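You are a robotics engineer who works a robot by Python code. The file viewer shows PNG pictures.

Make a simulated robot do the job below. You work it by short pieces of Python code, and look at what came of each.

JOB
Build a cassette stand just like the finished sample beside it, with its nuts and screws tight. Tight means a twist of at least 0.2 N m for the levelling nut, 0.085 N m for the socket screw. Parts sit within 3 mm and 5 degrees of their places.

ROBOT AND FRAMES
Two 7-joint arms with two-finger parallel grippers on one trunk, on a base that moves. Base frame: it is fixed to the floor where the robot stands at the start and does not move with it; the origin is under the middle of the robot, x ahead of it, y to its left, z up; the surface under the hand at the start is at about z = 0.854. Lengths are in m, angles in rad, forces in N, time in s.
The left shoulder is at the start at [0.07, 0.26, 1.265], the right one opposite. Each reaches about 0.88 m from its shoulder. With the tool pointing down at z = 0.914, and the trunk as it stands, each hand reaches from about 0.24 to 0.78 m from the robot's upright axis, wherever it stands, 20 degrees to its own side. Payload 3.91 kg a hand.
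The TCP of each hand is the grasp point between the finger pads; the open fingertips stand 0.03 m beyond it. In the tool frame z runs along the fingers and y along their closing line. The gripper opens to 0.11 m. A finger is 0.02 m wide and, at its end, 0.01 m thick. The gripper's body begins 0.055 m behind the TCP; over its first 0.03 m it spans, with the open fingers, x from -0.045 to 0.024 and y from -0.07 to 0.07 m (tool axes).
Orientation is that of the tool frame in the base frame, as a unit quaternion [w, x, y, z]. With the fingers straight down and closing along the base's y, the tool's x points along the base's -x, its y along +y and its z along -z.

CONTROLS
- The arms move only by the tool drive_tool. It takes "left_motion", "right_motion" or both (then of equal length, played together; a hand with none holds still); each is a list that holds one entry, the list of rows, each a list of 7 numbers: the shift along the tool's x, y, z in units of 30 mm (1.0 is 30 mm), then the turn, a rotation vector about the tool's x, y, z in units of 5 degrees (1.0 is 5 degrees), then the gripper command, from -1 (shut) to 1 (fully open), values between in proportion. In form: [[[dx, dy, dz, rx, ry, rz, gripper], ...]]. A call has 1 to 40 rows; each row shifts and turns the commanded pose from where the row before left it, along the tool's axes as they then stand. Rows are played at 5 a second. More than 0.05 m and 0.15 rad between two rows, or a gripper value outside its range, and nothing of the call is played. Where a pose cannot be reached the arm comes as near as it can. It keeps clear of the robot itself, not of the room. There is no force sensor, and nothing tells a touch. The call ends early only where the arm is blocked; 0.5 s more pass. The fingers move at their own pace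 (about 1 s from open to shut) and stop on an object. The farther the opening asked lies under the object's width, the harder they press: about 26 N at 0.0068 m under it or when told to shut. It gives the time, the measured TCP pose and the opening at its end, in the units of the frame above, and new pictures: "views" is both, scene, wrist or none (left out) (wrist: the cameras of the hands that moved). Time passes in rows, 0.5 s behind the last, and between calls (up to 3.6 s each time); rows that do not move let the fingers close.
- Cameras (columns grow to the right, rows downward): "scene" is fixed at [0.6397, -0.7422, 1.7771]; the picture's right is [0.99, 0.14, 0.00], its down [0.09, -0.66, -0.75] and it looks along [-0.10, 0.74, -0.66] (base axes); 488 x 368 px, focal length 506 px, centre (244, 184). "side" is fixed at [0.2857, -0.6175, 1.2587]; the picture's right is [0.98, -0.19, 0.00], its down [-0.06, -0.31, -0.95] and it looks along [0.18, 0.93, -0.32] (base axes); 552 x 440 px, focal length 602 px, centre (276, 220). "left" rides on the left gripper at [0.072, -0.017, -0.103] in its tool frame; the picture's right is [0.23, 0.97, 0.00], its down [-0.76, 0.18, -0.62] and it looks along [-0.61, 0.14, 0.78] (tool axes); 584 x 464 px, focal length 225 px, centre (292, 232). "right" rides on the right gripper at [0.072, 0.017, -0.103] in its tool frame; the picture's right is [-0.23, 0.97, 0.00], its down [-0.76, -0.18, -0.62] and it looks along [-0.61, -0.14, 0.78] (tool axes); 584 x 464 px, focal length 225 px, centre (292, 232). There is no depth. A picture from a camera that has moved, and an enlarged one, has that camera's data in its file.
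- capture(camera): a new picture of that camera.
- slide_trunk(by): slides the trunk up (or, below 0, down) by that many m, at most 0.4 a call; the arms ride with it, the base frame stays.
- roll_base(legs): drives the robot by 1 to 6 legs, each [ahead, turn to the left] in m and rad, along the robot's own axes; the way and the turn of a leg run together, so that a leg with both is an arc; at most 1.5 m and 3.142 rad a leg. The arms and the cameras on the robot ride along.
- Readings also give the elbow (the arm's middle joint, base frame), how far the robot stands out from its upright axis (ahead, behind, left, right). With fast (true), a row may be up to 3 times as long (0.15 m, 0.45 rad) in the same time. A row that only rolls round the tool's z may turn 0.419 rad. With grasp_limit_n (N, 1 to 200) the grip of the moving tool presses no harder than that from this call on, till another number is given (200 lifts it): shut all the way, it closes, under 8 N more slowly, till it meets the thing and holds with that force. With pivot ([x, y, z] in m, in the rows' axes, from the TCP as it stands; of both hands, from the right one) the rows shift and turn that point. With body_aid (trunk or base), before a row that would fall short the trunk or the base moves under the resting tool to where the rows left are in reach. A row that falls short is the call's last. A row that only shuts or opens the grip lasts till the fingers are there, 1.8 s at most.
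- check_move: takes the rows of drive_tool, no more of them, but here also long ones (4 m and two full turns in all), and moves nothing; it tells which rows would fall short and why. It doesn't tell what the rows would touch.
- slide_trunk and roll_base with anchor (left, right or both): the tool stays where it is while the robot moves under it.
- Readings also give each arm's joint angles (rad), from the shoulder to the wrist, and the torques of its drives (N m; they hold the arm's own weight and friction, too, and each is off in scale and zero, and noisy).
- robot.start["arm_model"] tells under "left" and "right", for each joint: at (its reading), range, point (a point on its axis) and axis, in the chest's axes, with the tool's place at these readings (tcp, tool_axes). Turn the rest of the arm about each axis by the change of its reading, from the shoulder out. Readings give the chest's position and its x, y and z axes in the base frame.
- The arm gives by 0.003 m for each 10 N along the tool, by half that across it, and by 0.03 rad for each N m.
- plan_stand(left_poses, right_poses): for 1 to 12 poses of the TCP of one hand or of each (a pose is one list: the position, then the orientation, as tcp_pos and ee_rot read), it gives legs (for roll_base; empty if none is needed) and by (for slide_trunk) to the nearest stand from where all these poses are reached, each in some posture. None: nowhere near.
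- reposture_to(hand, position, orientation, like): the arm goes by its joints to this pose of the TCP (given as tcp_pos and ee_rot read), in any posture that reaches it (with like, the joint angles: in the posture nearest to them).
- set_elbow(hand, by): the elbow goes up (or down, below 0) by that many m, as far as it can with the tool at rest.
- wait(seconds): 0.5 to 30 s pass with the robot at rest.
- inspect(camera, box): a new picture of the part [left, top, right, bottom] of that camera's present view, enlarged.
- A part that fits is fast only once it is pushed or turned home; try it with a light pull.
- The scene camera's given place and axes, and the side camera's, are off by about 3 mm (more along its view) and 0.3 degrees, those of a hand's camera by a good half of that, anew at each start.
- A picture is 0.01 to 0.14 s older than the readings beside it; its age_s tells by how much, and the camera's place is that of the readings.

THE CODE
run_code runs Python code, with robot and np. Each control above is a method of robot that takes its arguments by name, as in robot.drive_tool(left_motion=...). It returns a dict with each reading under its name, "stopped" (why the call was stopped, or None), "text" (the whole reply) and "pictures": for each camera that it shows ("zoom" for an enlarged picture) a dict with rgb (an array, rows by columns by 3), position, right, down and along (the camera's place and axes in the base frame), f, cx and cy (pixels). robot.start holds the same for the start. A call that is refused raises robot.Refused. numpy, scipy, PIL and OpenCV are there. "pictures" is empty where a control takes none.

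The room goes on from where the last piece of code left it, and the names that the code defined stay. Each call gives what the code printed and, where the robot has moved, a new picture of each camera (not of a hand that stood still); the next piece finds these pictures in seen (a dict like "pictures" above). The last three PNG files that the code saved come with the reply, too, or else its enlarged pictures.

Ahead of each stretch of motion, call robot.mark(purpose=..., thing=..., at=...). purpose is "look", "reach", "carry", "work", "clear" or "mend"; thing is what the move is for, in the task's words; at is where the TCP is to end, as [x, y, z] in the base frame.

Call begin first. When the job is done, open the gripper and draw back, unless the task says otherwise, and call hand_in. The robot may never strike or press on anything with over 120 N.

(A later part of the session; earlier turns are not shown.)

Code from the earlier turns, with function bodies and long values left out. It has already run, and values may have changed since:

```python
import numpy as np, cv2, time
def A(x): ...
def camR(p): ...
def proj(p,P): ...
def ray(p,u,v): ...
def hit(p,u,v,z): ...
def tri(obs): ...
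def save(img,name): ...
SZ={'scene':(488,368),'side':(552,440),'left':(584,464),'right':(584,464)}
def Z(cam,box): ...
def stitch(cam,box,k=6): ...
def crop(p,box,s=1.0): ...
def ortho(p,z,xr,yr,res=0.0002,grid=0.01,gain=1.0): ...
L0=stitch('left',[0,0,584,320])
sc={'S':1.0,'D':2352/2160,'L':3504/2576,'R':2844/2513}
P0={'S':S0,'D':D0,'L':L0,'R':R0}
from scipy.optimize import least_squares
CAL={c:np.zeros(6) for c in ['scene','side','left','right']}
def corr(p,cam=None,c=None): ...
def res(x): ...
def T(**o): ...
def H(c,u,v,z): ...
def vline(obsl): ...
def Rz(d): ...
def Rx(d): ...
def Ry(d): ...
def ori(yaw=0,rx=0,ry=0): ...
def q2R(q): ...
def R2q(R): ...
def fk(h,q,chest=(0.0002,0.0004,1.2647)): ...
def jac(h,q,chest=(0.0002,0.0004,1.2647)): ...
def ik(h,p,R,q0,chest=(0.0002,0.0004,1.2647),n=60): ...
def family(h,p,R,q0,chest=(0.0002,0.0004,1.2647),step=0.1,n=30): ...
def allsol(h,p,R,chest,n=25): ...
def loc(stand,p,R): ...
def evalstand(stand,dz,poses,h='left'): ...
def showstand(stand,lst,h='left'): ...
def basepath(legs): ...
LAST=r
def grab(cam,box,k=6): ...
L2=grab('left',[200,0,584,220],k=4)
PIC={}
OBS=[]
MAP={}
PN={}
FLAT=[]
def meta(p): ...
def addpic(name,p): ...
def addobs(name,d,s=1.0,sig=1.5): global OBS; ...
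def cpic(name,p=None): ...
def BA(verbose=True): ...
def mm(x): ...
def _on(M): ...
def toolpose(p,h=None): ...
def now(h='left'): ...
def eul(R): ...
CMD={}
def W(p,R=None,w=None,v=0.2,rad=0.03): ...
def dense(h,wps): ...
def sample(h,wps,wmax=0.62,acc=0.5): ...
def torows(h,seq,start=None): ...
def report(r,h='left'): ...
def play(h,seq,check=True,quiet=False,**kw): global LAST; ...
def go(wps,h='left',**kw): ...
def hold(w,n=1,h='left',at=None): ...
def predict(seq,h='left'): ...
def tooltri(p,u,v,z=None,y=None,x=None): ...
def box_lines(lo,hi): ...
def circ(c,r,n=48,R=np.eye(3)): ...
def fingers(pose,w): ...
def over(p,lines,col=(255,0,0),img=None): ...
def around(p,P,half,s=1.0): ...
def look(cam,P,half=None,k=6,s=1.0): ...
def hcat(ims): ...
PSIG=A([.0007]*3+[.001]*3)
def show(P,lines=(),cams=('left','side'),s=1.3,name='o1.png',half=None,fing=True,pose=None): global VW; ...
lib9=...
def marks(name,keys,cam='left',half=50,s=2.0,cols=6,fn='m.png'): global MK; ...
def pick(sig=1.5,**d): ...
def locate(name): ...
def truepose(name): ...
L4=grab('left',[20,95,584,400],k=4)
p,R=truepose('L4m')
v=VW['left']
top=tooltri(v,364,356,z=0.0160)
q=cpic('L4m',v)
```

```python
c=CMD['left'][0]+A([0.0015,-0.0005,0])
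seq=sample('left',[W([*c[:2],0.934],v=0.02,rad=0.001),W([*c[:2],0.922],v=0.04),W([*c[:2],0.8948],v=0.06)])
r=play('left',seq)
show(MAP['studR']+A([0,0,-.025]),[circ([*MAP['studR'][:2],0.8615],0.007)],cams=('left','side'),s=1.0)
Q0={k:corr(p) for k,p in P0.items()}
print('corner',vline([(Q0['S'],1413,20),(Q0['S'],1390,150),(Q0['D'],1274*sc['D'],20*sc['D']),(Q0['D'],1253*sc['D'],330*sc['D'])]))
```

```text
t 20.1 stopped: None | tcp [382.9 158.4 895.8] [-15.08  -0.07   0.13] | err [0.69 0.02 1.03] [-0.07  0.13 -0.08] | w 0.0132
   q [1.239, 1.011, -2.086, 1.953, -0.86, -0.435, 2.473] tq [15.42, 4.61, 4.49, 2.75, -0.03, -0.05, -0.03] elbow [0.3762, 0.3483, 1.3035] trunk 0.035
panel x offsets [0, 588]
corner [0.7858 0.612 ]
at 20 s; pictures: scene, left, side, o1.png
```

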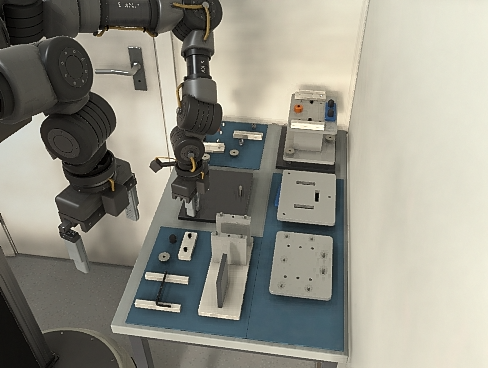

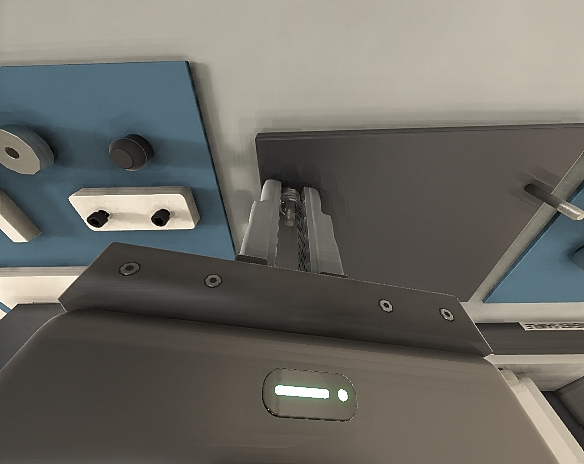

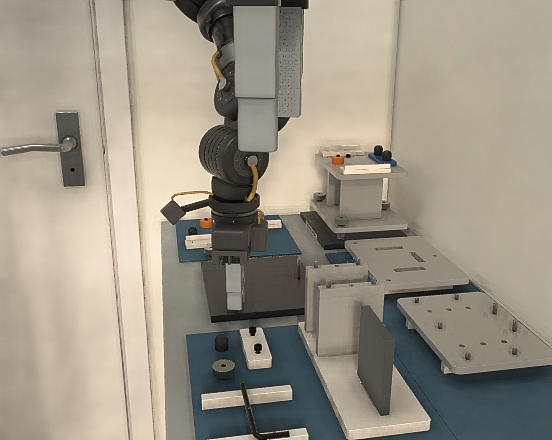

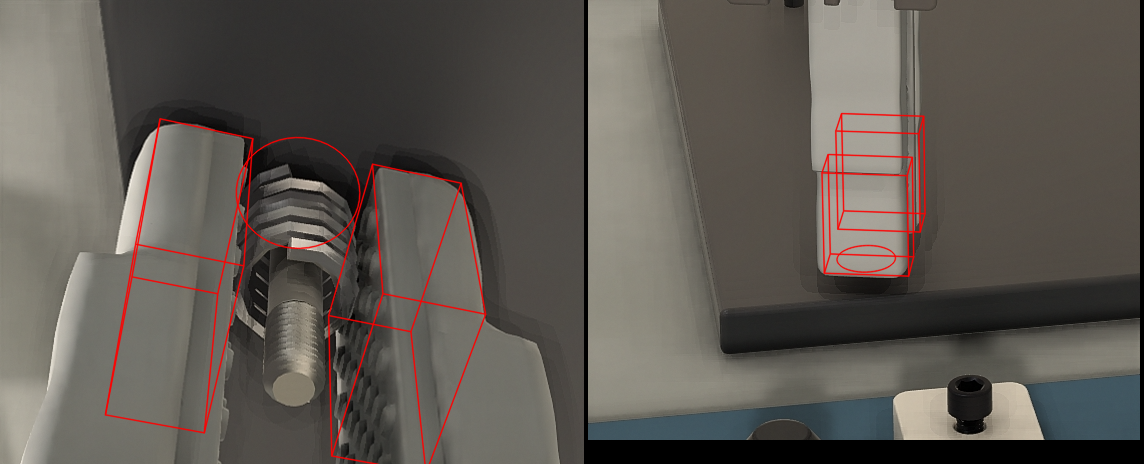

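```python
lib10=r'''
def hull(w):
    P=[]
    def bx(lo,hi,st=0.008):
        g=[np.linspace(a,b,max(2,int((b-a)/st)+1)) for a,b in zip(lo,hi)]
        X=np.stack(np.meshgrid(*g,indexing='ij'),-1).reshape(-1,3)
        P.append(X[(np.isclose(X,lo)|np.isclose(X,hi)).any(1)])
    for s in(1,-1):
        for z0,z1,t in((0.004,0.03,0.0102),(-0.055,0.004,0.015)):
            y=sorted([s*w/2,s*(w/2+t)]); bx([-.0105,y[0],z0],[.0105,y[1],z1],0.004)
        y=sorted([s*w/2,s*(w/2+.02)]); bx([-.013,y[0],-.062],[.013,y[1],-.045])
    bx([-.024,-.062,-.11],[.024,.062,-.055]); bx([-.047,-.025,-.11],[-.024,.025,-.062])
    bx([.068,-.035,-.135],[.1,.0,-.09])
    t=np.linspace(0,2*np.pi,24,endpoint=False)
    for z,r in((-.12,.042),(-.15,.045),(-.19,.066),(-.23,.066),(-.27,.07)): P.append(np.stack([r*np.cos(t),r*np.sin(t),0*t+z],1))
    return np.vstack(P)
def clear(seq,extra=None,skip=()):
    best={}
    for i,(p,R,w) in enumerate(seq):
        X=hull(w)
        if extra is not None: X=np.vstack([X,extra])
        X=X@R.T+p
        for k,(lo,hi) in OBST.items():
            if k in skip: continue
            d=np.maximum(A(lo)-X,X-A(hi)); d=np.where((d<0).all(1),d.max(1),np.linalg.norm(np.maximum(d,0),axis=1)).min()
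            if k not in best or d<best[k][0]: best[k]=(d,i)
    print('clearance mm:',{k:(round(v[0]*1000,1),v[1]) for k,v in sorted(best.items(),key=lambda kv:kv[1][0]) if v[0]<0.03})
def cyl(c,r,z0,z1): return ([c[0]-r,c[1]-r,z0],[c[0]+r,c[1]+r,z1])
'''
open('lib10.py','w').write(lib10); exec(lib10)
OBST=dict(table=([.28,-.19,.5],[.79,.6,.8522]),wallL=([-1,.612,0],[1,1,3]),wallF=([.7858,-1,0],[1,1,3]),
 sample=([.598,.375,.85],[.745,.575,1.02]),sampleB=([.573,.37,.85],[.745,.58,.863]),base=([.345,.138,.85],[.515,.338,.8617]),
 wall1=([.461,.06,.85],[.542,.072,.963]),wall2=([.461,0,.85],[.542,.012,.963]),web=([.495,-.122,.85],[.506,-.044,.954]),
 railF=([.431,.506,.85],[.522,.533,.869]),railN=([.324,.423,.85],[.416,.453,.869]),
 nutA=cyl(MAP['nutA'],.014,.85,.868),nutB=cyl(MAP['nutB'],.014,.85,.868),nutR=cyl(MAP['nutR'],.014,.85,.868),
 capL=cyl(MAP['capL'],.01,.85,.872),capR=cyl(MAP['capR'],.01,.85,.872),orange=cyl([.373,.547],.012,.85,.869),
 pegs=([.387,.472,.85],[.394,.571,.863]),screws=([.377,.008,.85],[.407,.088,.875]),
 spr1b=cyl(MAP['spr1b'],.007,.85,.87),studF=cyl(MAP['studF'],.003,.85,.8965),studL=cyl(MAP['studL'],.003,.85,.8965),studR=cyl(MAP['studR'],.003,.85,.8965),
 lowP=([.598,.15,.87],[.744,.341,.881]),topP=([.601,-.076,.87],[.737,.106,.88]))
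p0=CMD['left'][0]
robot.mark(purpose='clear',thing='spring',at=[*p0[:2],0.94])
r=play('left',hold(0.027,1),quiet=True)
R3=ori(-90,27); tip=A([*(MAP['spr3'][:2]+A([0,0.002])),0.8600]); g3=tip-0.03*R3[:,2]; print(mm(g3))
seq=sample('left',[W([*p0[:2],0.932],ori(-15),rad=0.001),W([*p0[:2],0.975],rad=0.04),W(g3+A([0,-0.03,0.075]),R3,rad=0.04),W(g3+A([0,0,0.03]),v=0.1)])
predict(seq); clear(seq); clear([(g3,R3,0.027)])
```

```text
[487.8 552.8 886.7]
rows 17 max elbow y 0.418 max ik err 0.0000 end q [ 1.3   1.19 -2.36  1.03 -0.76 -0.07  0.4 ] end elbow [0.336 0.399 1.329]
clearance mm: {'studR': (np.float64(9.8), 0), 'wallL': (np.float64(11.0), 16), 'base': (np.float64(12.3), 0), 'table': (np.float64(21.8), 0), 'railF': (np.float64(29.0), 16)}
clearance mm: {'table': (np.float64(3.0), 0), 'wallL': (np.float64(11.0), 0), 'railF': (np.float64(15.3), 0)}
at 21 s; pictures: scene, left, side
```

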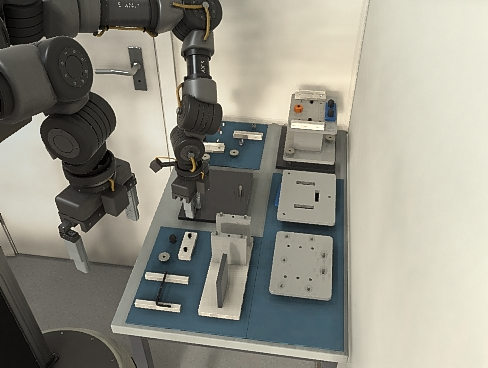

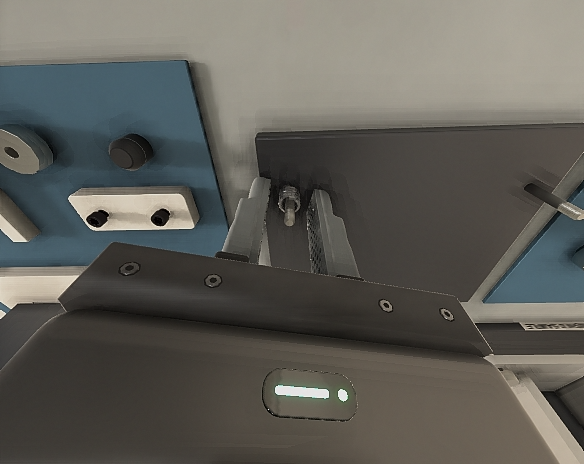

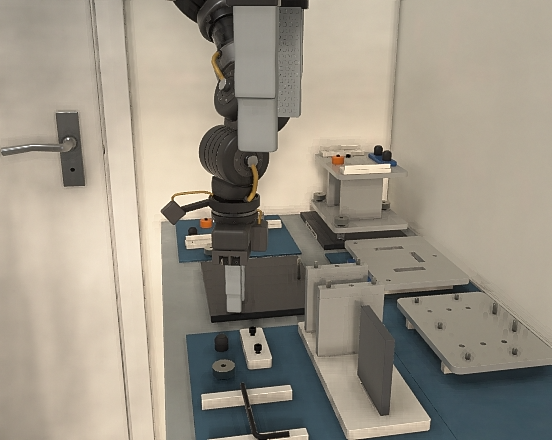

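```python
R3=ori(-90,30); tip=A([*(MAP['spr3'][:2]+A([0,0.002])),0.8603]); g3=tip-0.03*R3[:,2]; print(mm(g3))
seq=sample('left',[W([*p0[:2],0.932],ori(-15),rad=0.001),W([*p0[:2],0.975],rad=0.04),W(g3+A([0,-0.03,0.075]),R3,rad=0.04),W(g3+A([0,0,0.028]),v=0.1)])
predict(seq); clear(seq); clear([(g3,R3,0.027)])
robot.mark(purpose='reach',thing='spring',at=list(g3))
r=play('left',seq)
show(MAP['spr3'],[circ(MAP['spr3'],0.007),circ([*MAP['spr3'][:2],0.852],0.007)],cams=('left','side'),s=1.0)
```

```text
[487.8 551.4 886.3]
rows 17 max elbow y 0.412 max ik err 0.0000 end q [ 1.29  1.16 -2.37  1.04 -0.77 -0.12  0.44] end elbow [0.341 0.393 1.326]
clearance mm: {'studR': (np.float64(9.8), 0), 'base': (np.float64(12.5), 0), 'wallL': (np.float64(19.0), 16), 'table': (np.float64(22.0), 0), 'railF': (np.float64(28.1), 16)}
clearance mm: {'table': (np.float64(2.9), 0), 'railF': (np.float64(14.2), 0), 'wallL': (np.float64(19.0), 0)}
t 24.5 stopped: None | tcp [486.3 552.7 914.8] [-90.03  30.05  -0.11] | err [-1.51  1.29  0.49] [ 0.05 -0.1  -0.02] | w 0.0273
   q [1.15, 1.203, -2.084, 1.021, -0.853, -0.211, 0.33] tq [13.11, 8.87, 2.58, -2.16, -0.28, -0.7, -0.03] elbow [0.327, 0.4042, 1.3176] trunk 0.035
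panel x offsets [0, 588]
at 25 s; pictures: scene, left, side, o1.png
```

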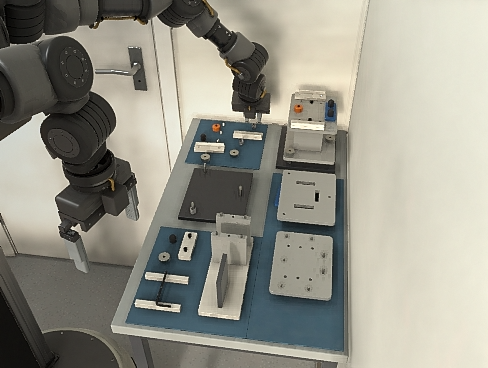

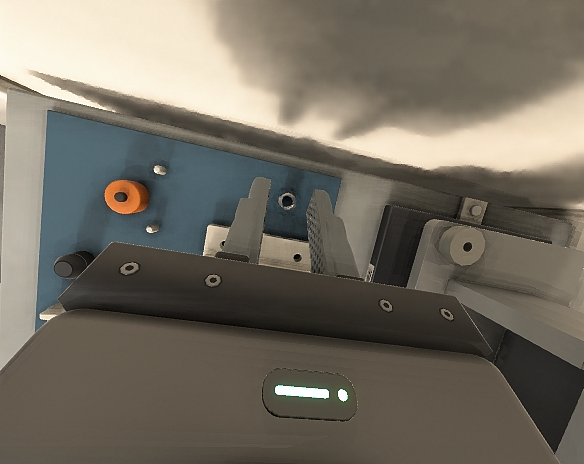

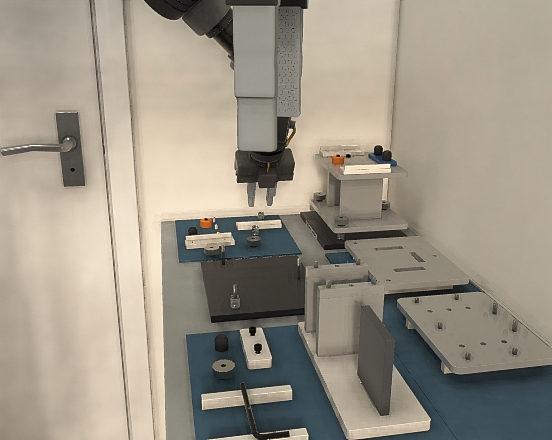

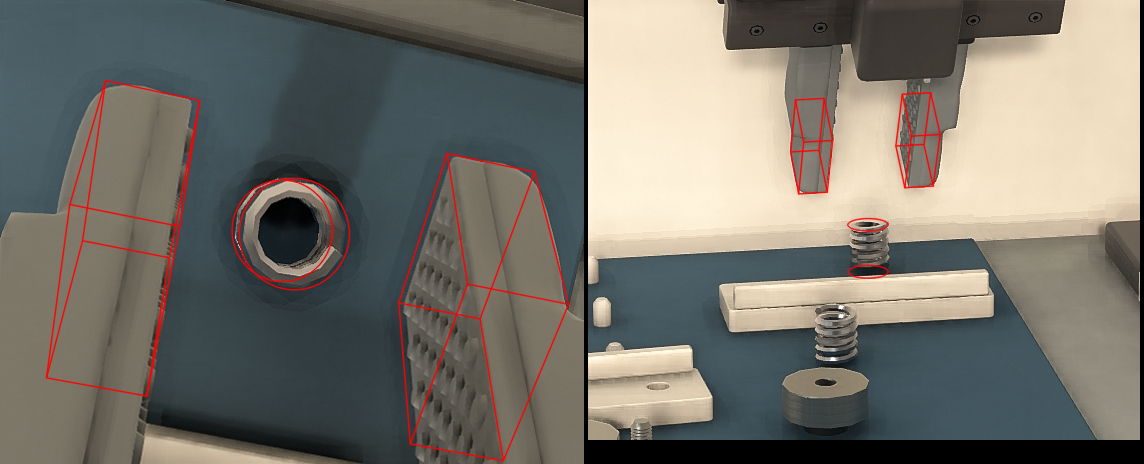

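```python
MAP['orange']=A([.373,.548,.868])
marks('L5m',['spr3','railF1','railF2','sNutL','orange','capL'],half=70,s=1.5,cols=6)
```

```text
at 25 s; pictures: m.png
```

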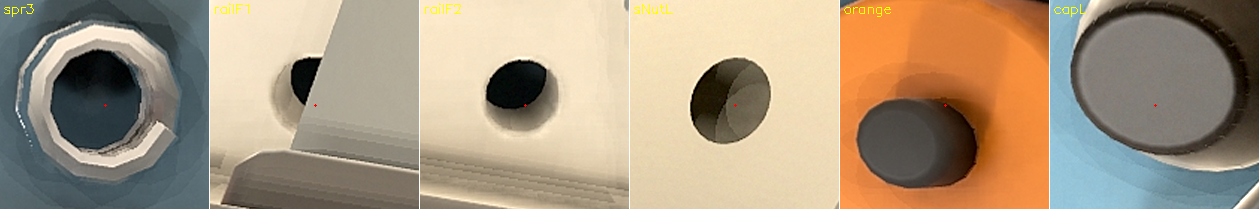

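```python
pick(spr3=(105,96),railF2=(522,96),sNutL=(730,101),orange=(897,143),capL=(1158,78),sig=2)
BA()
p,R=truepose('L5m'); print('true',mm(p),eul(R),'cmd',mm(CMD['left'][0]))
for k in ['spr1b','spr3','orange','capL','matLf','studF','studR','studL']: print(k,mm(MAP[k]),end='; ')
tip=A([*(MAP['spr3'][:2]+A([0,0.002])),0.8603]); g3=tip-0.03*R3[:,2]
e=p-CMD['left'][0]; print('err',mm(e))
tgt=g3-A([0.7,0.7,0])*e
r=go([W(tgt,v=0.07)])
r=play('left',hold(0.0,1),grasp_limit_n=10)
assert 0.009<r['left_width']<0.015
robot.mark(purpose='carry',thing='spring',at=[*(MAP['studL'][:2]+A([0,-0.013])),0.896])
off=tgt-A([*MAP['spr3'][:2],0.852])   # TCP from the spring's foot
off[:2]=g3[:2]-MAP['spr3'][:2]
hv=MAP['studL']+off+A([0,0,0.006])
seq=sample('left',[W([*tgt[:2],0.957],rad=0.035),W([*hv[:2],0.96],rad=0.02),W(hv,v=0.08)])
predict(seq); clear(seq[1:]); r=play('left',seq)
show(MAP['studL'],[circ(MAP['studL'],0.002)],cams=('left','side'),s=1.3)
```

```text
rms 0.39
scene [ 2.47 -1.46 -9.54] [ 0.17  -0.127  0.201]
side [-0.34  0.67 -1.86] [-0.156  0.028 -0.143]
left [ 1.77 -1.8  -1.5 ] [ 0.022 -0.041  0.015]
right [ 1.94 -0.94  0.5 ] [-0.028  0.128  0.177]
L2 [-0.26 -0.18 -0.04] [ 0.004  0.01  -0.042]
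L3 [-0.36 -0.46 -0.24] [ 0.012 -0.012  0.001]
L4m [-0.32  0.44 -0.13] [-0.011 -0.024  0.032]
L5m [0.11 0.27 0.02] [-0.007  0.008 -0.009]
true [486.5 552.5 914.8] [-90.01  30.05  -0.11] cmd [487.8 551.4 914.3]
spr1b [461.4 475.3 869.3]; spr3 [487.8 564.9 869.2]; orange [371.4 544.3 870.4]; capL [341.1 487.2 871.4]; matLf [530.8 593.1 852. ]; studF [493.  238.6 896.2]; studR [380.5 159.2 896.2]; studL [381.3 319.7 896.2]; err [-1.3  1.   0.5]
t 25.6 stopped: None | tcp [486.2 551.6 887.3] [-90.04  30.01  -0.07] | err [-2.55  0.47  0.98] [ 0.01 -0.05 -0.04] | w 0.0273
   q [1.061, 1.138, -2.079, 0.93, -0.792, -0.168, 0.347] tq [13.37, 10.66, 1.84, -2.49, -0.31, -0.69, -0.09] elbow [0.3339, 0.3856, 1.2938] trunk 0.035
t 27.4 stopped: None | tcp [486.3 550.5 888.3] [-90.06  29.95  -0.02] | err [-2.46 -0.67  1.98] [-0.05  0.   -0.05] | w 0.0136
   q [1.059, 1.138, -2.079, 0.927, -0.794, -0.162, 0.344] tq [12.98, 10.01, 2.3, -2.66, -0.35, -0.67, -0.02] elbow [0.3339, 0.3856, 1.2938] trunk 0.035
rows 12 max elbow y 0.428 max ik err 0.0000 end q [ 1.24  1.04 -2.07  1.91 -1.42 -0.57  1.37] end elbow [0.37  0.357 1.313]
clearance mm: {'studL': (np.float64(9.6), 10), 'wallL': (np.float64(19.2), 0)}
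t 30.3 stopped: None | tcp [380.3 306.5 937.4] [-89.59  29.8    0.31] | err [-0.93 -0.18  0.9 ] [-0.2   0.11  0.35] | w 0.0135
   q [1.337, 1.021, -2.206, 1.936, -1.361, -0.541, 1.4] tq [15.03, 3.88, 3.47, 1.89, -0.85, -0.26, -0.09] elbow [0.3771, 0.35, 1.3264] trunk 0.035
panel x offsets [0, 763]
at 30 s; pictures: scene, left, side, o1.png
```

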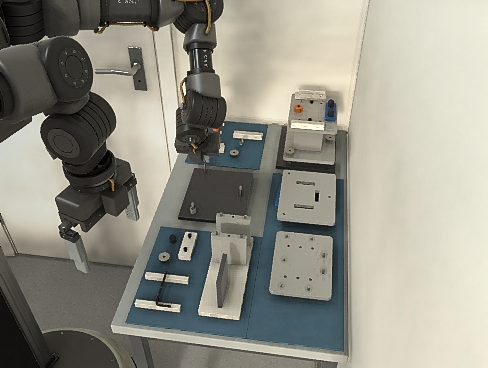

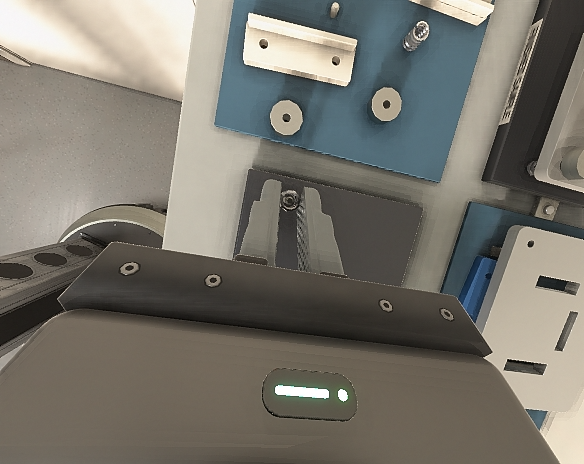

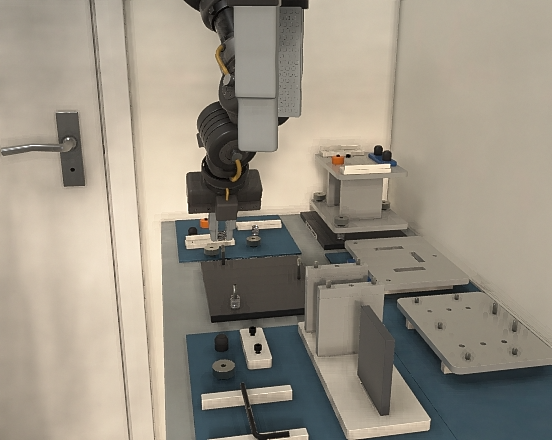

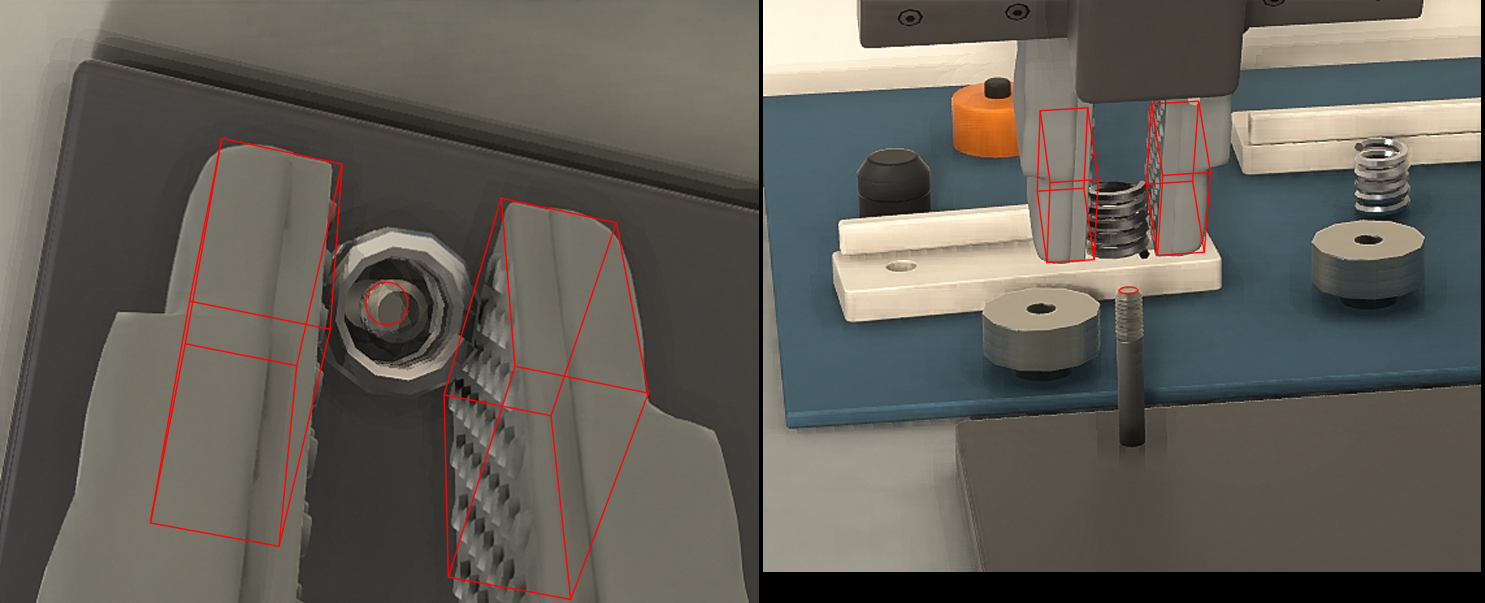

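```python
v=corr(VW['left']); d=corr(VW['side'])
st=hit(v,392,307,0.8962); print('stud',mm(st))
print('top',[mm(x) for x in tri([(v,403,305),(d,1118-763,190)])[:1]], 'bottom hole', mm(hit(v,388,300,0.904)), 'side foot', mm(tri([(v,388,300),(d,1118-763,249)])[0]))
```

```text
stud [381.8 319.4 896.2]
top [array([380. , 319.8, 919.1])] bottom hole [380.5 320.  904. ] side foot [379.9 320.  905.7]
at 30 s; pictures: none, as the robot has not moved
```

```python
c=CMD['left'][0]+A([0.0014,-0.0004,0]); z=c[2]
r=go([W([*c[:2],z-0.003],v=0.02,rad=0.001),W([*c[:2],z-0.014],v=0.04),W([*c[:2],z-0.0405],v=0.06)])
show(MAP['studL']+A([0,0,-.02]),[circ([*MAP['studL'][:2],0.8615],0.007)],cams=('left','side'),s=1.0,fing=False)
```

```text
t 31.7 stopped: None | tcp [382.1 306.1 896.2] [-89.75  29.81   0.22] | err [-0.54 -0.19  0.2 ] [-0.19  0.1   0.21] | w 0.0135
   q [1.236, 0.969, -2.197, 1.808, -1.253, -0.564, 1.326] tq [14.73, 5.14, 3.15, 1.49, -0.82, -0.26, -0.11] elbow [0.3802, 0.3376, 1.3013] trunk 0.035
panel x offsets [0, 588]
at 32 s; pictures: scene, left, side, o1.png
```

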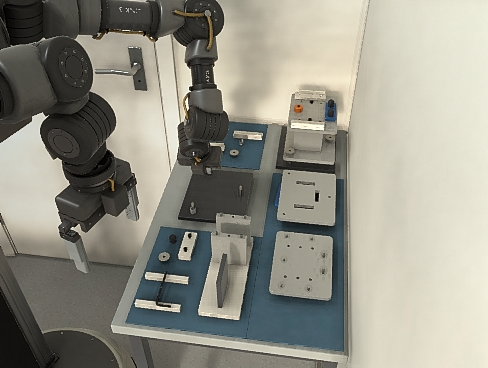

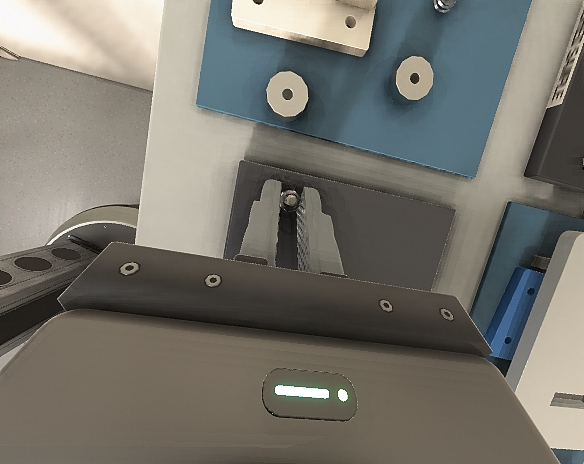

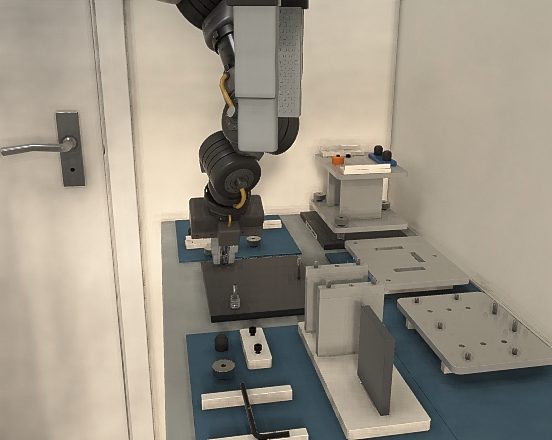

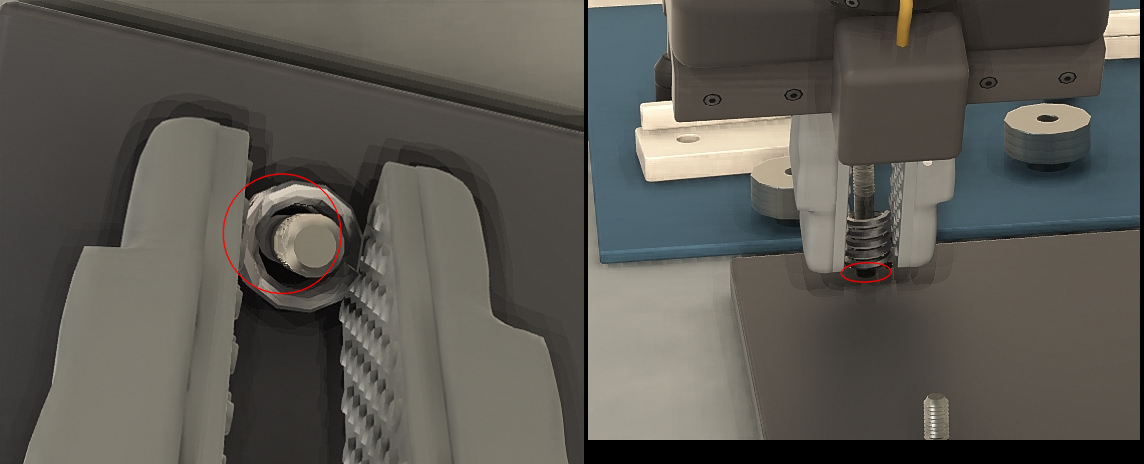

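```python
p0=CMD['left'][0].copy()
OBST.pop('spr1b'); 
robot.mark(purpose='clear',thing='spring',at=[*p0[:2],0.94])
r=play('left',hold(0.027,1),quiet=True)
t=MAP['spr1b'][:2]+A([0.001,-0.0003])
robot.mark(purpose='reach',thing='spring',at=[*t,0.885])
seq=sample('left',[W([*p0[:2],0.925],R3,rad=0.001),W([*p0[:2],0.955],rad=0.025),W([*t,0.95],ori(-35),rad=0.03),W([*t,0.885],v=0.08)])
predict(seq); clear(seq); r=play('left',seq)
show(MAP['spr1b'],[circ(MAP['spr1b'],0.0065),circ([*MAP['spr1b'][:2],0.852],0.0065)],cams=('left','side'),s=1.0)
```

```text
rows 15 max elbow y 0.452 max ik err 0.0000 end q [ 1.14  1.3  -2.11  1.12 -0.63  0.26  1.29] end elbow [0.302 0.427 1.324]
clearance mm: {'table': (np.float64(2.8), 14), 'railF': (np.float64(5.6), 13), 'studL': (np.float64(9.2), 0), 'base': (np.float64(12.5), 0), 'nutA': (np.float64(20.6), 13), 'railN': (np.float64(25.0), 14)}
t 35.7 stopped: None | tcp [459.6 474.6 886. ] [-34.81  -0.19  -0.15] | err [-2.73 -0.34  0.97] [-0.19 -0.15  0.19] | w 0.0276
   q [1.134, 1.297, -2.121, 1.124, -0.614, 0.257, 1.297] tq [10.0, 8.42, 3.46, -2.23, 0.06, 0.04, -0.09] elbow [0.3007, 0.4264, 1.3265] trunk 0.035
panel x offsets [0, 588]
at 36 s; pictures: scene, left, side, o1.png
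```

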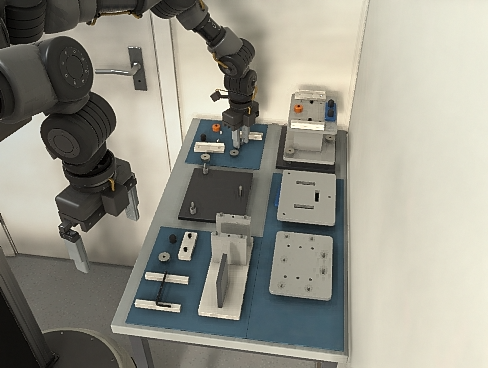

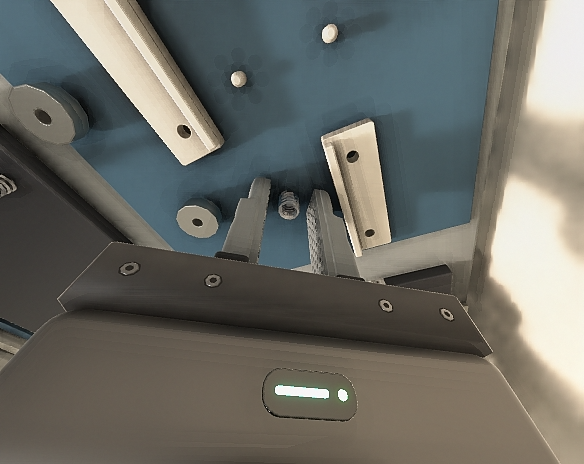

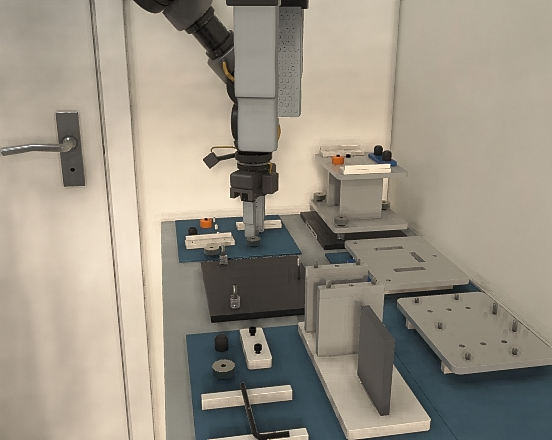

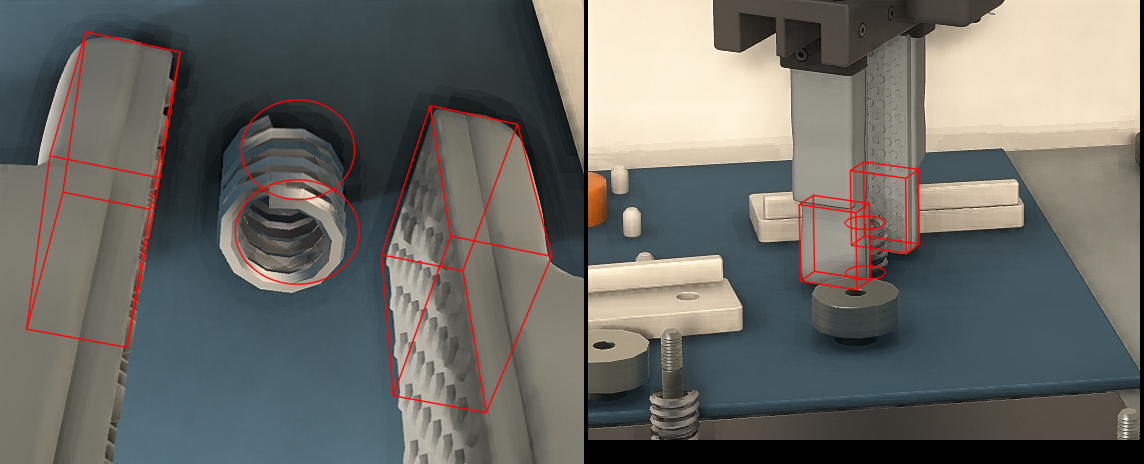

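```python
top=tooltri(VW['left'],283,243,z=0.0166); print(mm(top))
r=play('left',hold(0.0,1),grasp_limit_n=10)
assert 0.009<r['left_width']<0.015
p0=CMD['left'][0].copy(); Rt=ori(-10)
t=MAP['studF'][:2]-(Rt@A([top[0],0,0]))[:2]+A([0.001,-0.0003])
robot.mark(purpose='carry',thing='spring',at=[*t,0.895])
seq=sample('left',[W([*p0[:2],0.955],rad=0.035),W([*t,0.958],Rt,rad=0.02),W([*t,0.936],v=0.08)])
predict(seq); clear(seq[1:]); r=play('left',seq)
show(MAP['studF']+A([0,0,.005]),[circ(MAP['studF'],0.002),circ([*MAP['studF'][:2],0.8615],0.003)],cams=('left','side'),s=1.3)
marks('L6m',['studL','studR','nutA','W1','matLc','nutB'],half=60,s=1.5)
```

```text
[-2.4  0.3 16.6]
t 37.2 stopped: None | tcp [459.2 474.9 885.1] [-34.85   0.01   0.01] | err [-3.13 -0.03  0.09] [0.01 0.01 0.15] | w 0.0132
   q [1.133, 1.293, -2.119, 1.121, -0.616, 0.255, 1.297] tq [10.1, 8.85, 3.42, -2.23, 0.09, 0.01, -0.02] elbow [0.3017, 0.4268, 1.3245] trunk 0.035
rows 11 max elbow y 0.449 max ik err 0.0000 end q [ 1.33  1.12 -1.96  1.62 -0.96 -0.13  2.21] end elbow [0.359 0.376 1.338]
clearance mm: {'studF': (np.float64(9.5), 9), 'railF': (np.float64(26.3), 0)}
t 39.9 stopped: None | tcp [491.7 240.  937. ] [-10.06   0.03   0.08] | err [0.1  1.25 1.  ] [ 0.03  0.08 -0.06] | w 0.0132
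   q [1.307, 1.127, -1.925, 1.625, -0.984, -0.141, 2.208] tq [16.34, 4.63, 5.94, 0.92, 0.02, -0.16, -0.11] elbow [0.3562, 0.3779, 1.335] trunk 0.035
panel x offsets [0, 763]
at 40 s; pictures: scene, left, side, o1.png, m.png
```

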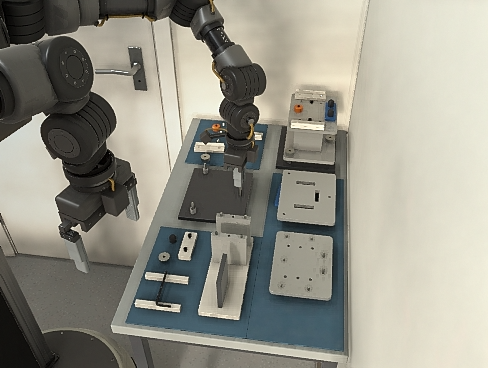

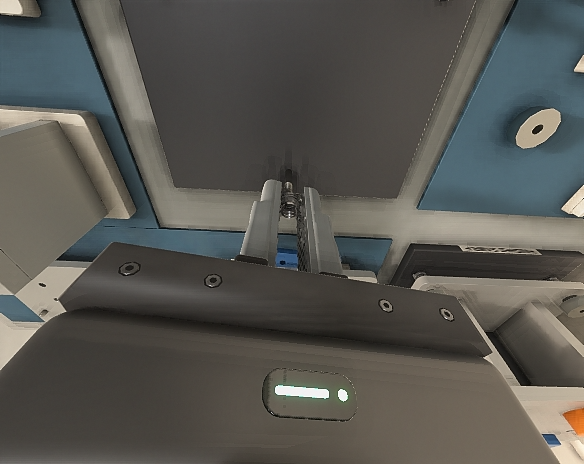

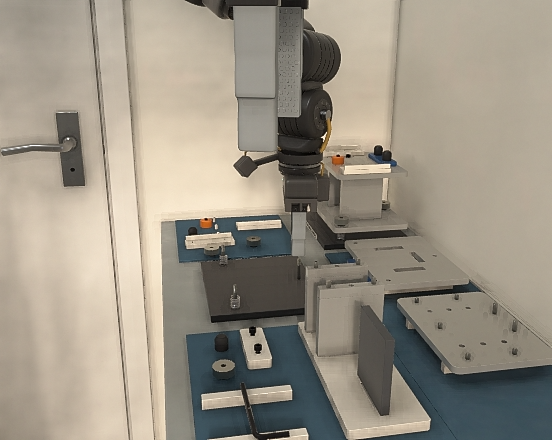

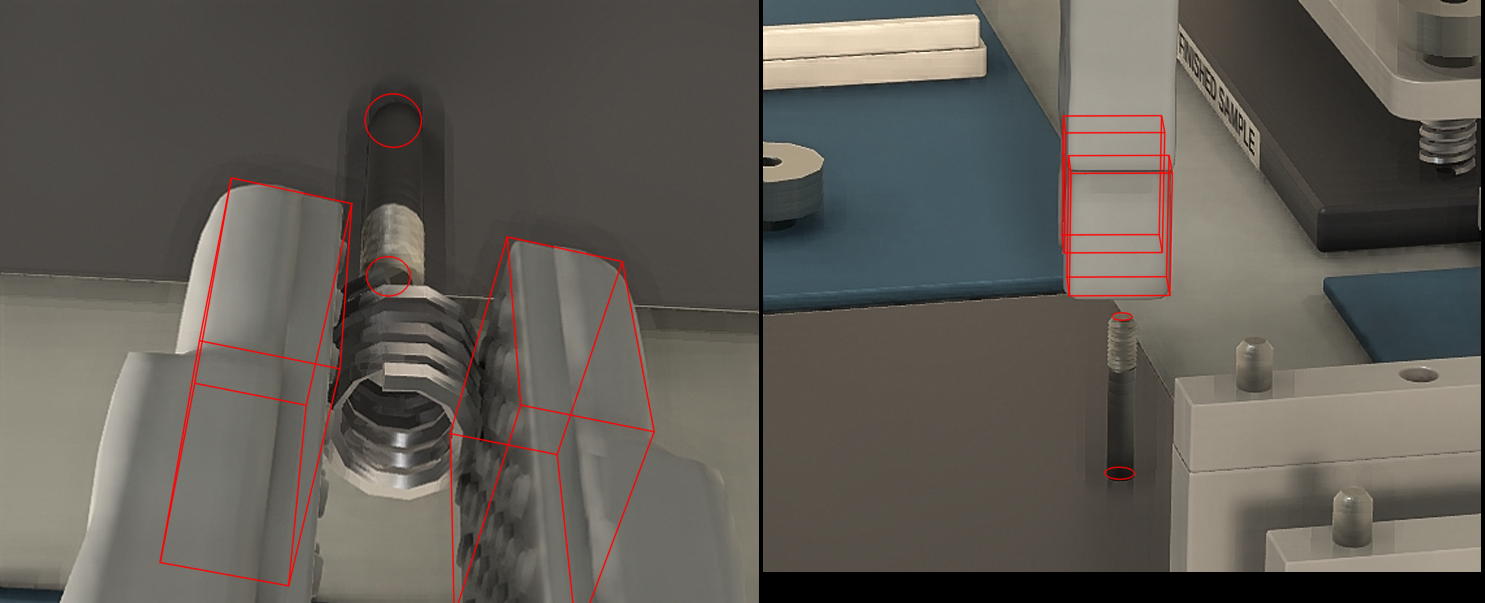

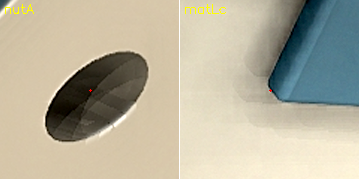

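```python
pick(nutA=(97,96)); pick(matLc=(281,99),sig=4)
p,R=locate('L6m'); print(mm(p),eul(R),'cmd',mm(CMD['left'][0]))
v=VW['left']; top=tooltri(v,397,433,z=0.0166); sp=p+R@top
print('top in tool',mm(top),'spring',mm(sp),'stud',mm(MAP['studF']),'foot seen',mm(hit(cpic('L6m',v),393,126,0.8615)))
d=MAP['studF']-sp; print(mm(d)); assert np.linalg.norm(d[:2])<0.004
c=CMD['left'][0]+A([d[0],d[1],0]); z=c[2]
r=go([W([*c[:2],z-0.003],v=0.02,rad=0.001),W([*c[:2],z-0.014],v=0.04),W([*c[:2],0.8943],v=0.06)])
show(MAP['studF']+A([0,0,-.02]),[circ([*MAP['studF'][:2],0.8615],0.007)],cams=('left','side'),s=1.0,fing=False)
```

```text
L6m res [ 0.1  0.  -1.  -0.7] corr [-0.45 -0.46  0.06] [ 0.014 -0.013 -0.006]
[491.4 239.5 936.7] [-10.07   0.02   0.09] cmd [491.6 238.7 936. ]
top in tool [-2.4  0.1 16.6] spring [493.8 239.2 920. ] stud [493.  238.6 896.2] foot seen [493.1 238.1 861.5]
[ -0.8  -0.6 -23.9]
t 41.4 stopped: None | tcp [489.9 237.  893.2] [-10.14   0.01   0.09] | err [-0.92 -1.08 -1.11] [ 0.    0.09 -0.14] | w 0.0132
   q [1.222, 1.065, -1.96, 1.524, -0.869, -0.136, 2.176] tq [15.61, 4.66, 5.56, 0.74, 0.1, -0.02, -0.03] elbow [0.3666, 0.3615, 1.3132] trunk 0.035
panel x offsets [0, 588]
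at 41 s; pictures: scene, left, side, o1.png
```

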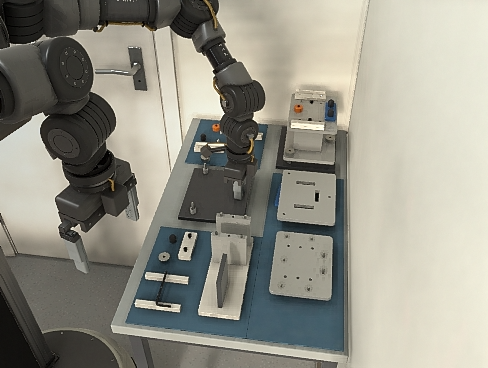

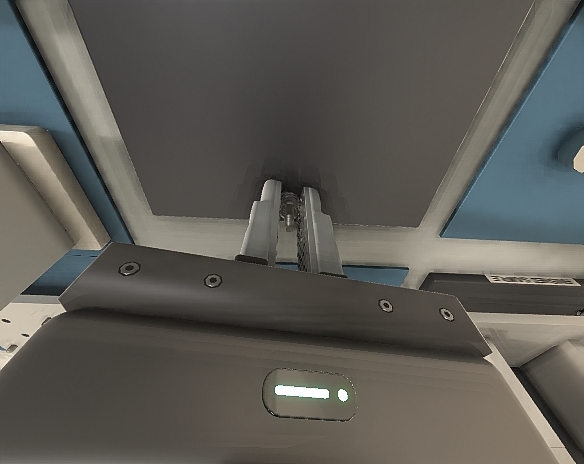

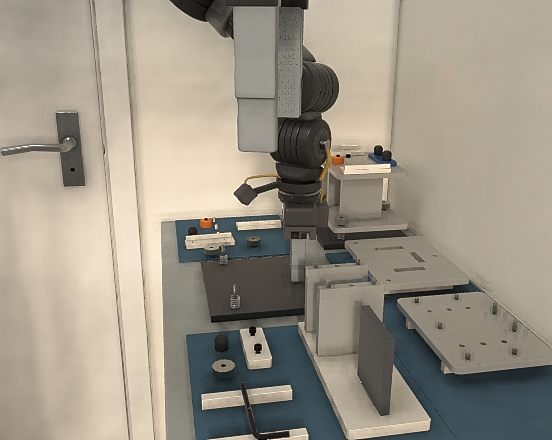

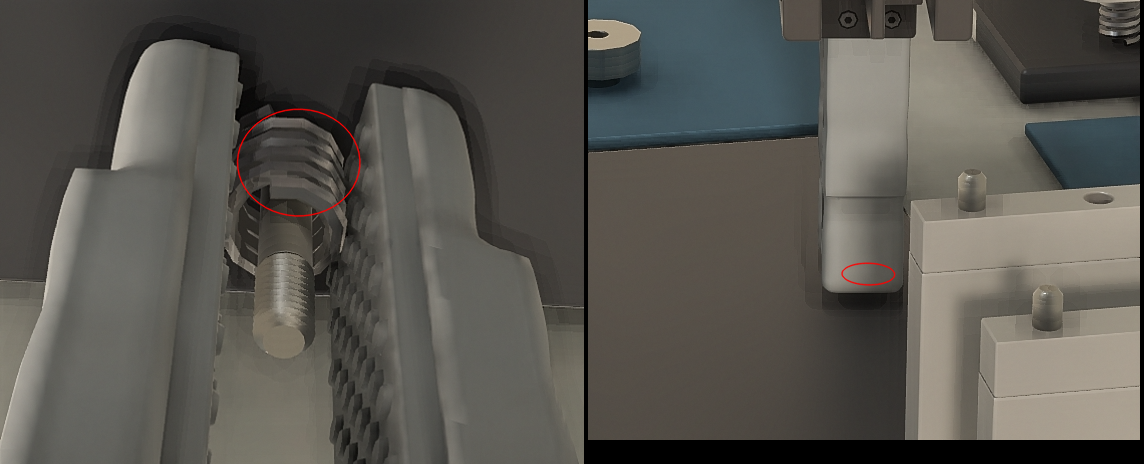

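```python
zt=MAP['H1'][2]; print([mm(MAP[k]) for k in('H1','H2','H3')])
Lc=cpic('L0',L0); 
save(hcat([ortho(Lc,zt,(0.625,0.715),(0.18,0.31),res=0.00015),ortho(cpic('L2',L2),zt,(0.625,0.715),(0.18,0.31),res=0.00015)]),'o1.png')
M=A(LAST['chest axes']).T; c=A(LAST['chest position'])
for dz in (0,-0.05,-0.07,-0.10):
    q,e=ik('left',M.T@(A([.671,.245,.899])-c-A([0,0,dz])),M.T@ori(-0.5),A(LAST['left_joint angles']),(0,0,0),200)
    print(dz,q.round(2),e,np.linalg.svd(jac('left',q)[0])[1][-1])
```

```text
[array([615.9, 325.7, 880.8]), array([614.4, 165.4, 880.8]), array([727.1, 244.4, 880.8])]
0 [ 1.18  0.48 -2.53  0.24 -0.62  0.85  2.31] 3.173200375598065e-08 0.02319561295894478
-0.05 [ 1.3   0.56 -2.19  0.35 -1.01  0.59  1.94] 2.5682087833158914e-08 0.024615014835917225
-0.07 [ 1.36  0.62 -2.11  0.46 -1.07  0.48  1.92] 7.466077111146956e-08 0.03143664177149706
-0.1 [ 1.43  0.68 -2.05  0.58 -1.14  0.4   1.92] 3.2622118567285563e-07 0.04411692605682253
at 41 s; pictures: o1.png
```

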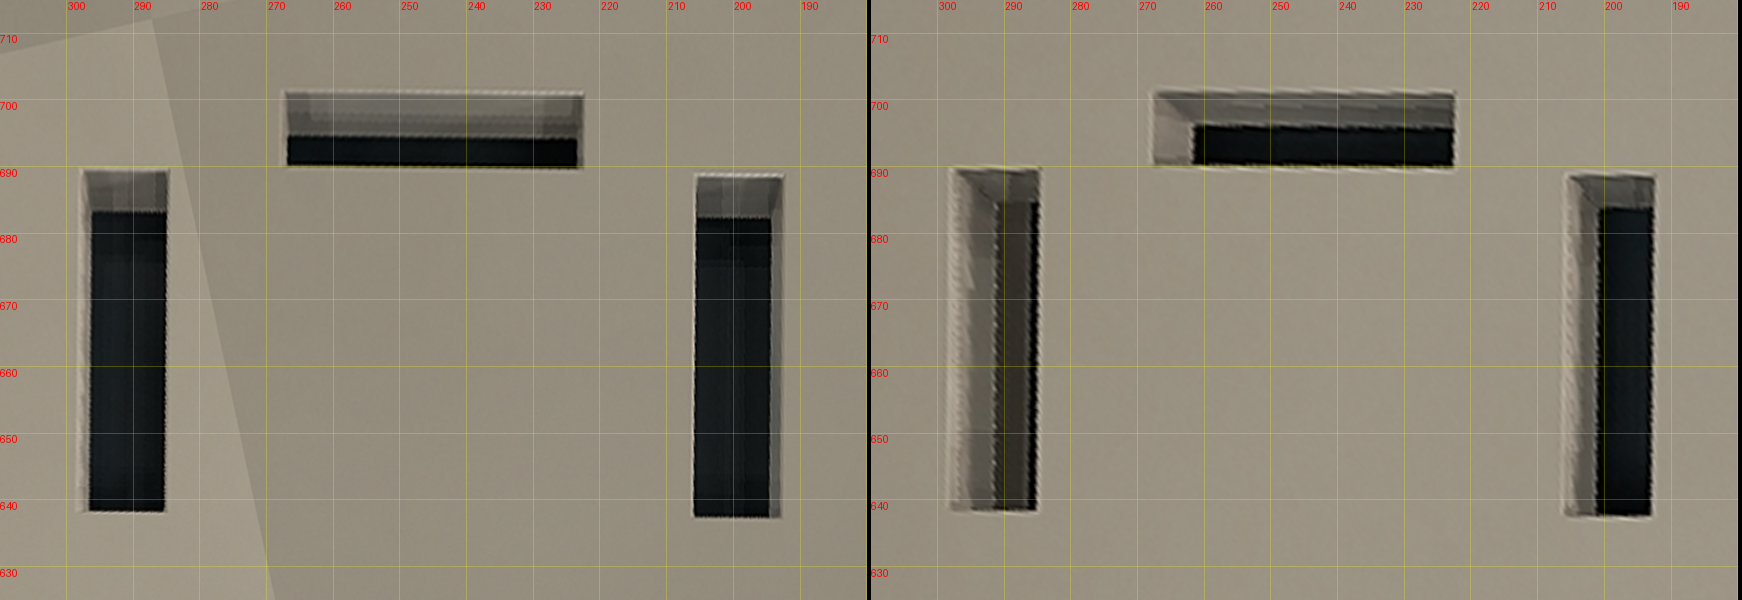

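```python
p0=CMD['left'][0].copy()
robot.mark(purpose='clear',thing='spring',at=[*p0[:2],0.94])
r=play('left',hold(0.027,1),quiet=True)
Rp=ori(-0.54); gp=A([.671,.2453,.8985])
robot.mark(purpose='reach',thing='lower plate',at=list(gp))
seq=sample('left',[W([*p0[:2],0.93],ori(-10),0.027,rad=0.001),W([*p0[:2],0.98],rad=0.045),W([*gp[:2],1.035],Rp,0.0824)])
predict(seq); clear(seq); r=play('left',seq)
def trunk(by,anchor=None):
    global LAST
    r=robot.slide_trunk(by=by,anchor=anchor) if anchor else robot.slide_trunk(by=by); LAST=r
    for h in CMD:
        if h!=anchor: CMD[h]=(CMD[h][0]+A([0,0,by]),CMD[h][1])
    report(r); return r
r=trunk(-0.11)
MAP['sL_ni']=A([.6381,.2854,zt]);MAP['sL_no']=A([.6382,.2983,zt]);MAP['sR_ni']=A([.6373,.2055,zt]);MAP['sR_no']=A([.6372,.1926,zt])
marks('L7m',['H1','H2','sL_ni','sL_no','sR_ni','sR_no','T1','T2','sNutR'],half=60,s=1.5,cols=6)
```

```text
rows 9 max elbow y 0.385 max ik err 0.0000 end q [ 1.5   0.73 -2.01  0.67 -1.22  0.34  1.91] end elbow [0.438 0.244 1.363]
clearance mm: {'studF': (np.float64(9.5), 0), 'base': (np.float64(11.9), 0), 'table': (np.float64(21.4), 0)}
t 45.1 stopped: None | tcp [ 668.7  245.5 1036.5] [-0.28 -0.15 -0.21] | err [-2.35  0.19  1.52] [-0.15 -0.21  0.26] | w 0.0825
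   q [1.501, 0.745, -1.962, 0.698, -1.236, 0.297, 1.918] tq [24.53, 0.83, 3.49, -1.54, -0.05, -0.01, -0.07] elbow [0.4367, 0.2496, 1.3641] trunk 0.035
t 47.2 stopped: None | tcp [669.1 245.1 927.2] [-0.34 -0.08 -0.31] | err [-1.94 -0.17  2.17] [-0.08 -0.31  0.2 ] | w 0.0825
   q [1.522, 0.747, -2.009, 0.721, -1.215, 0.323, 1.946] tq [23.72, 0.56, 3.44, -2.15, 0.12, 0.04, -0.09] elbow [0.4386, 0.2497, 1.2564] trunk 0.145
at 47 s; pictures: scene, right, left, side, m.png
```

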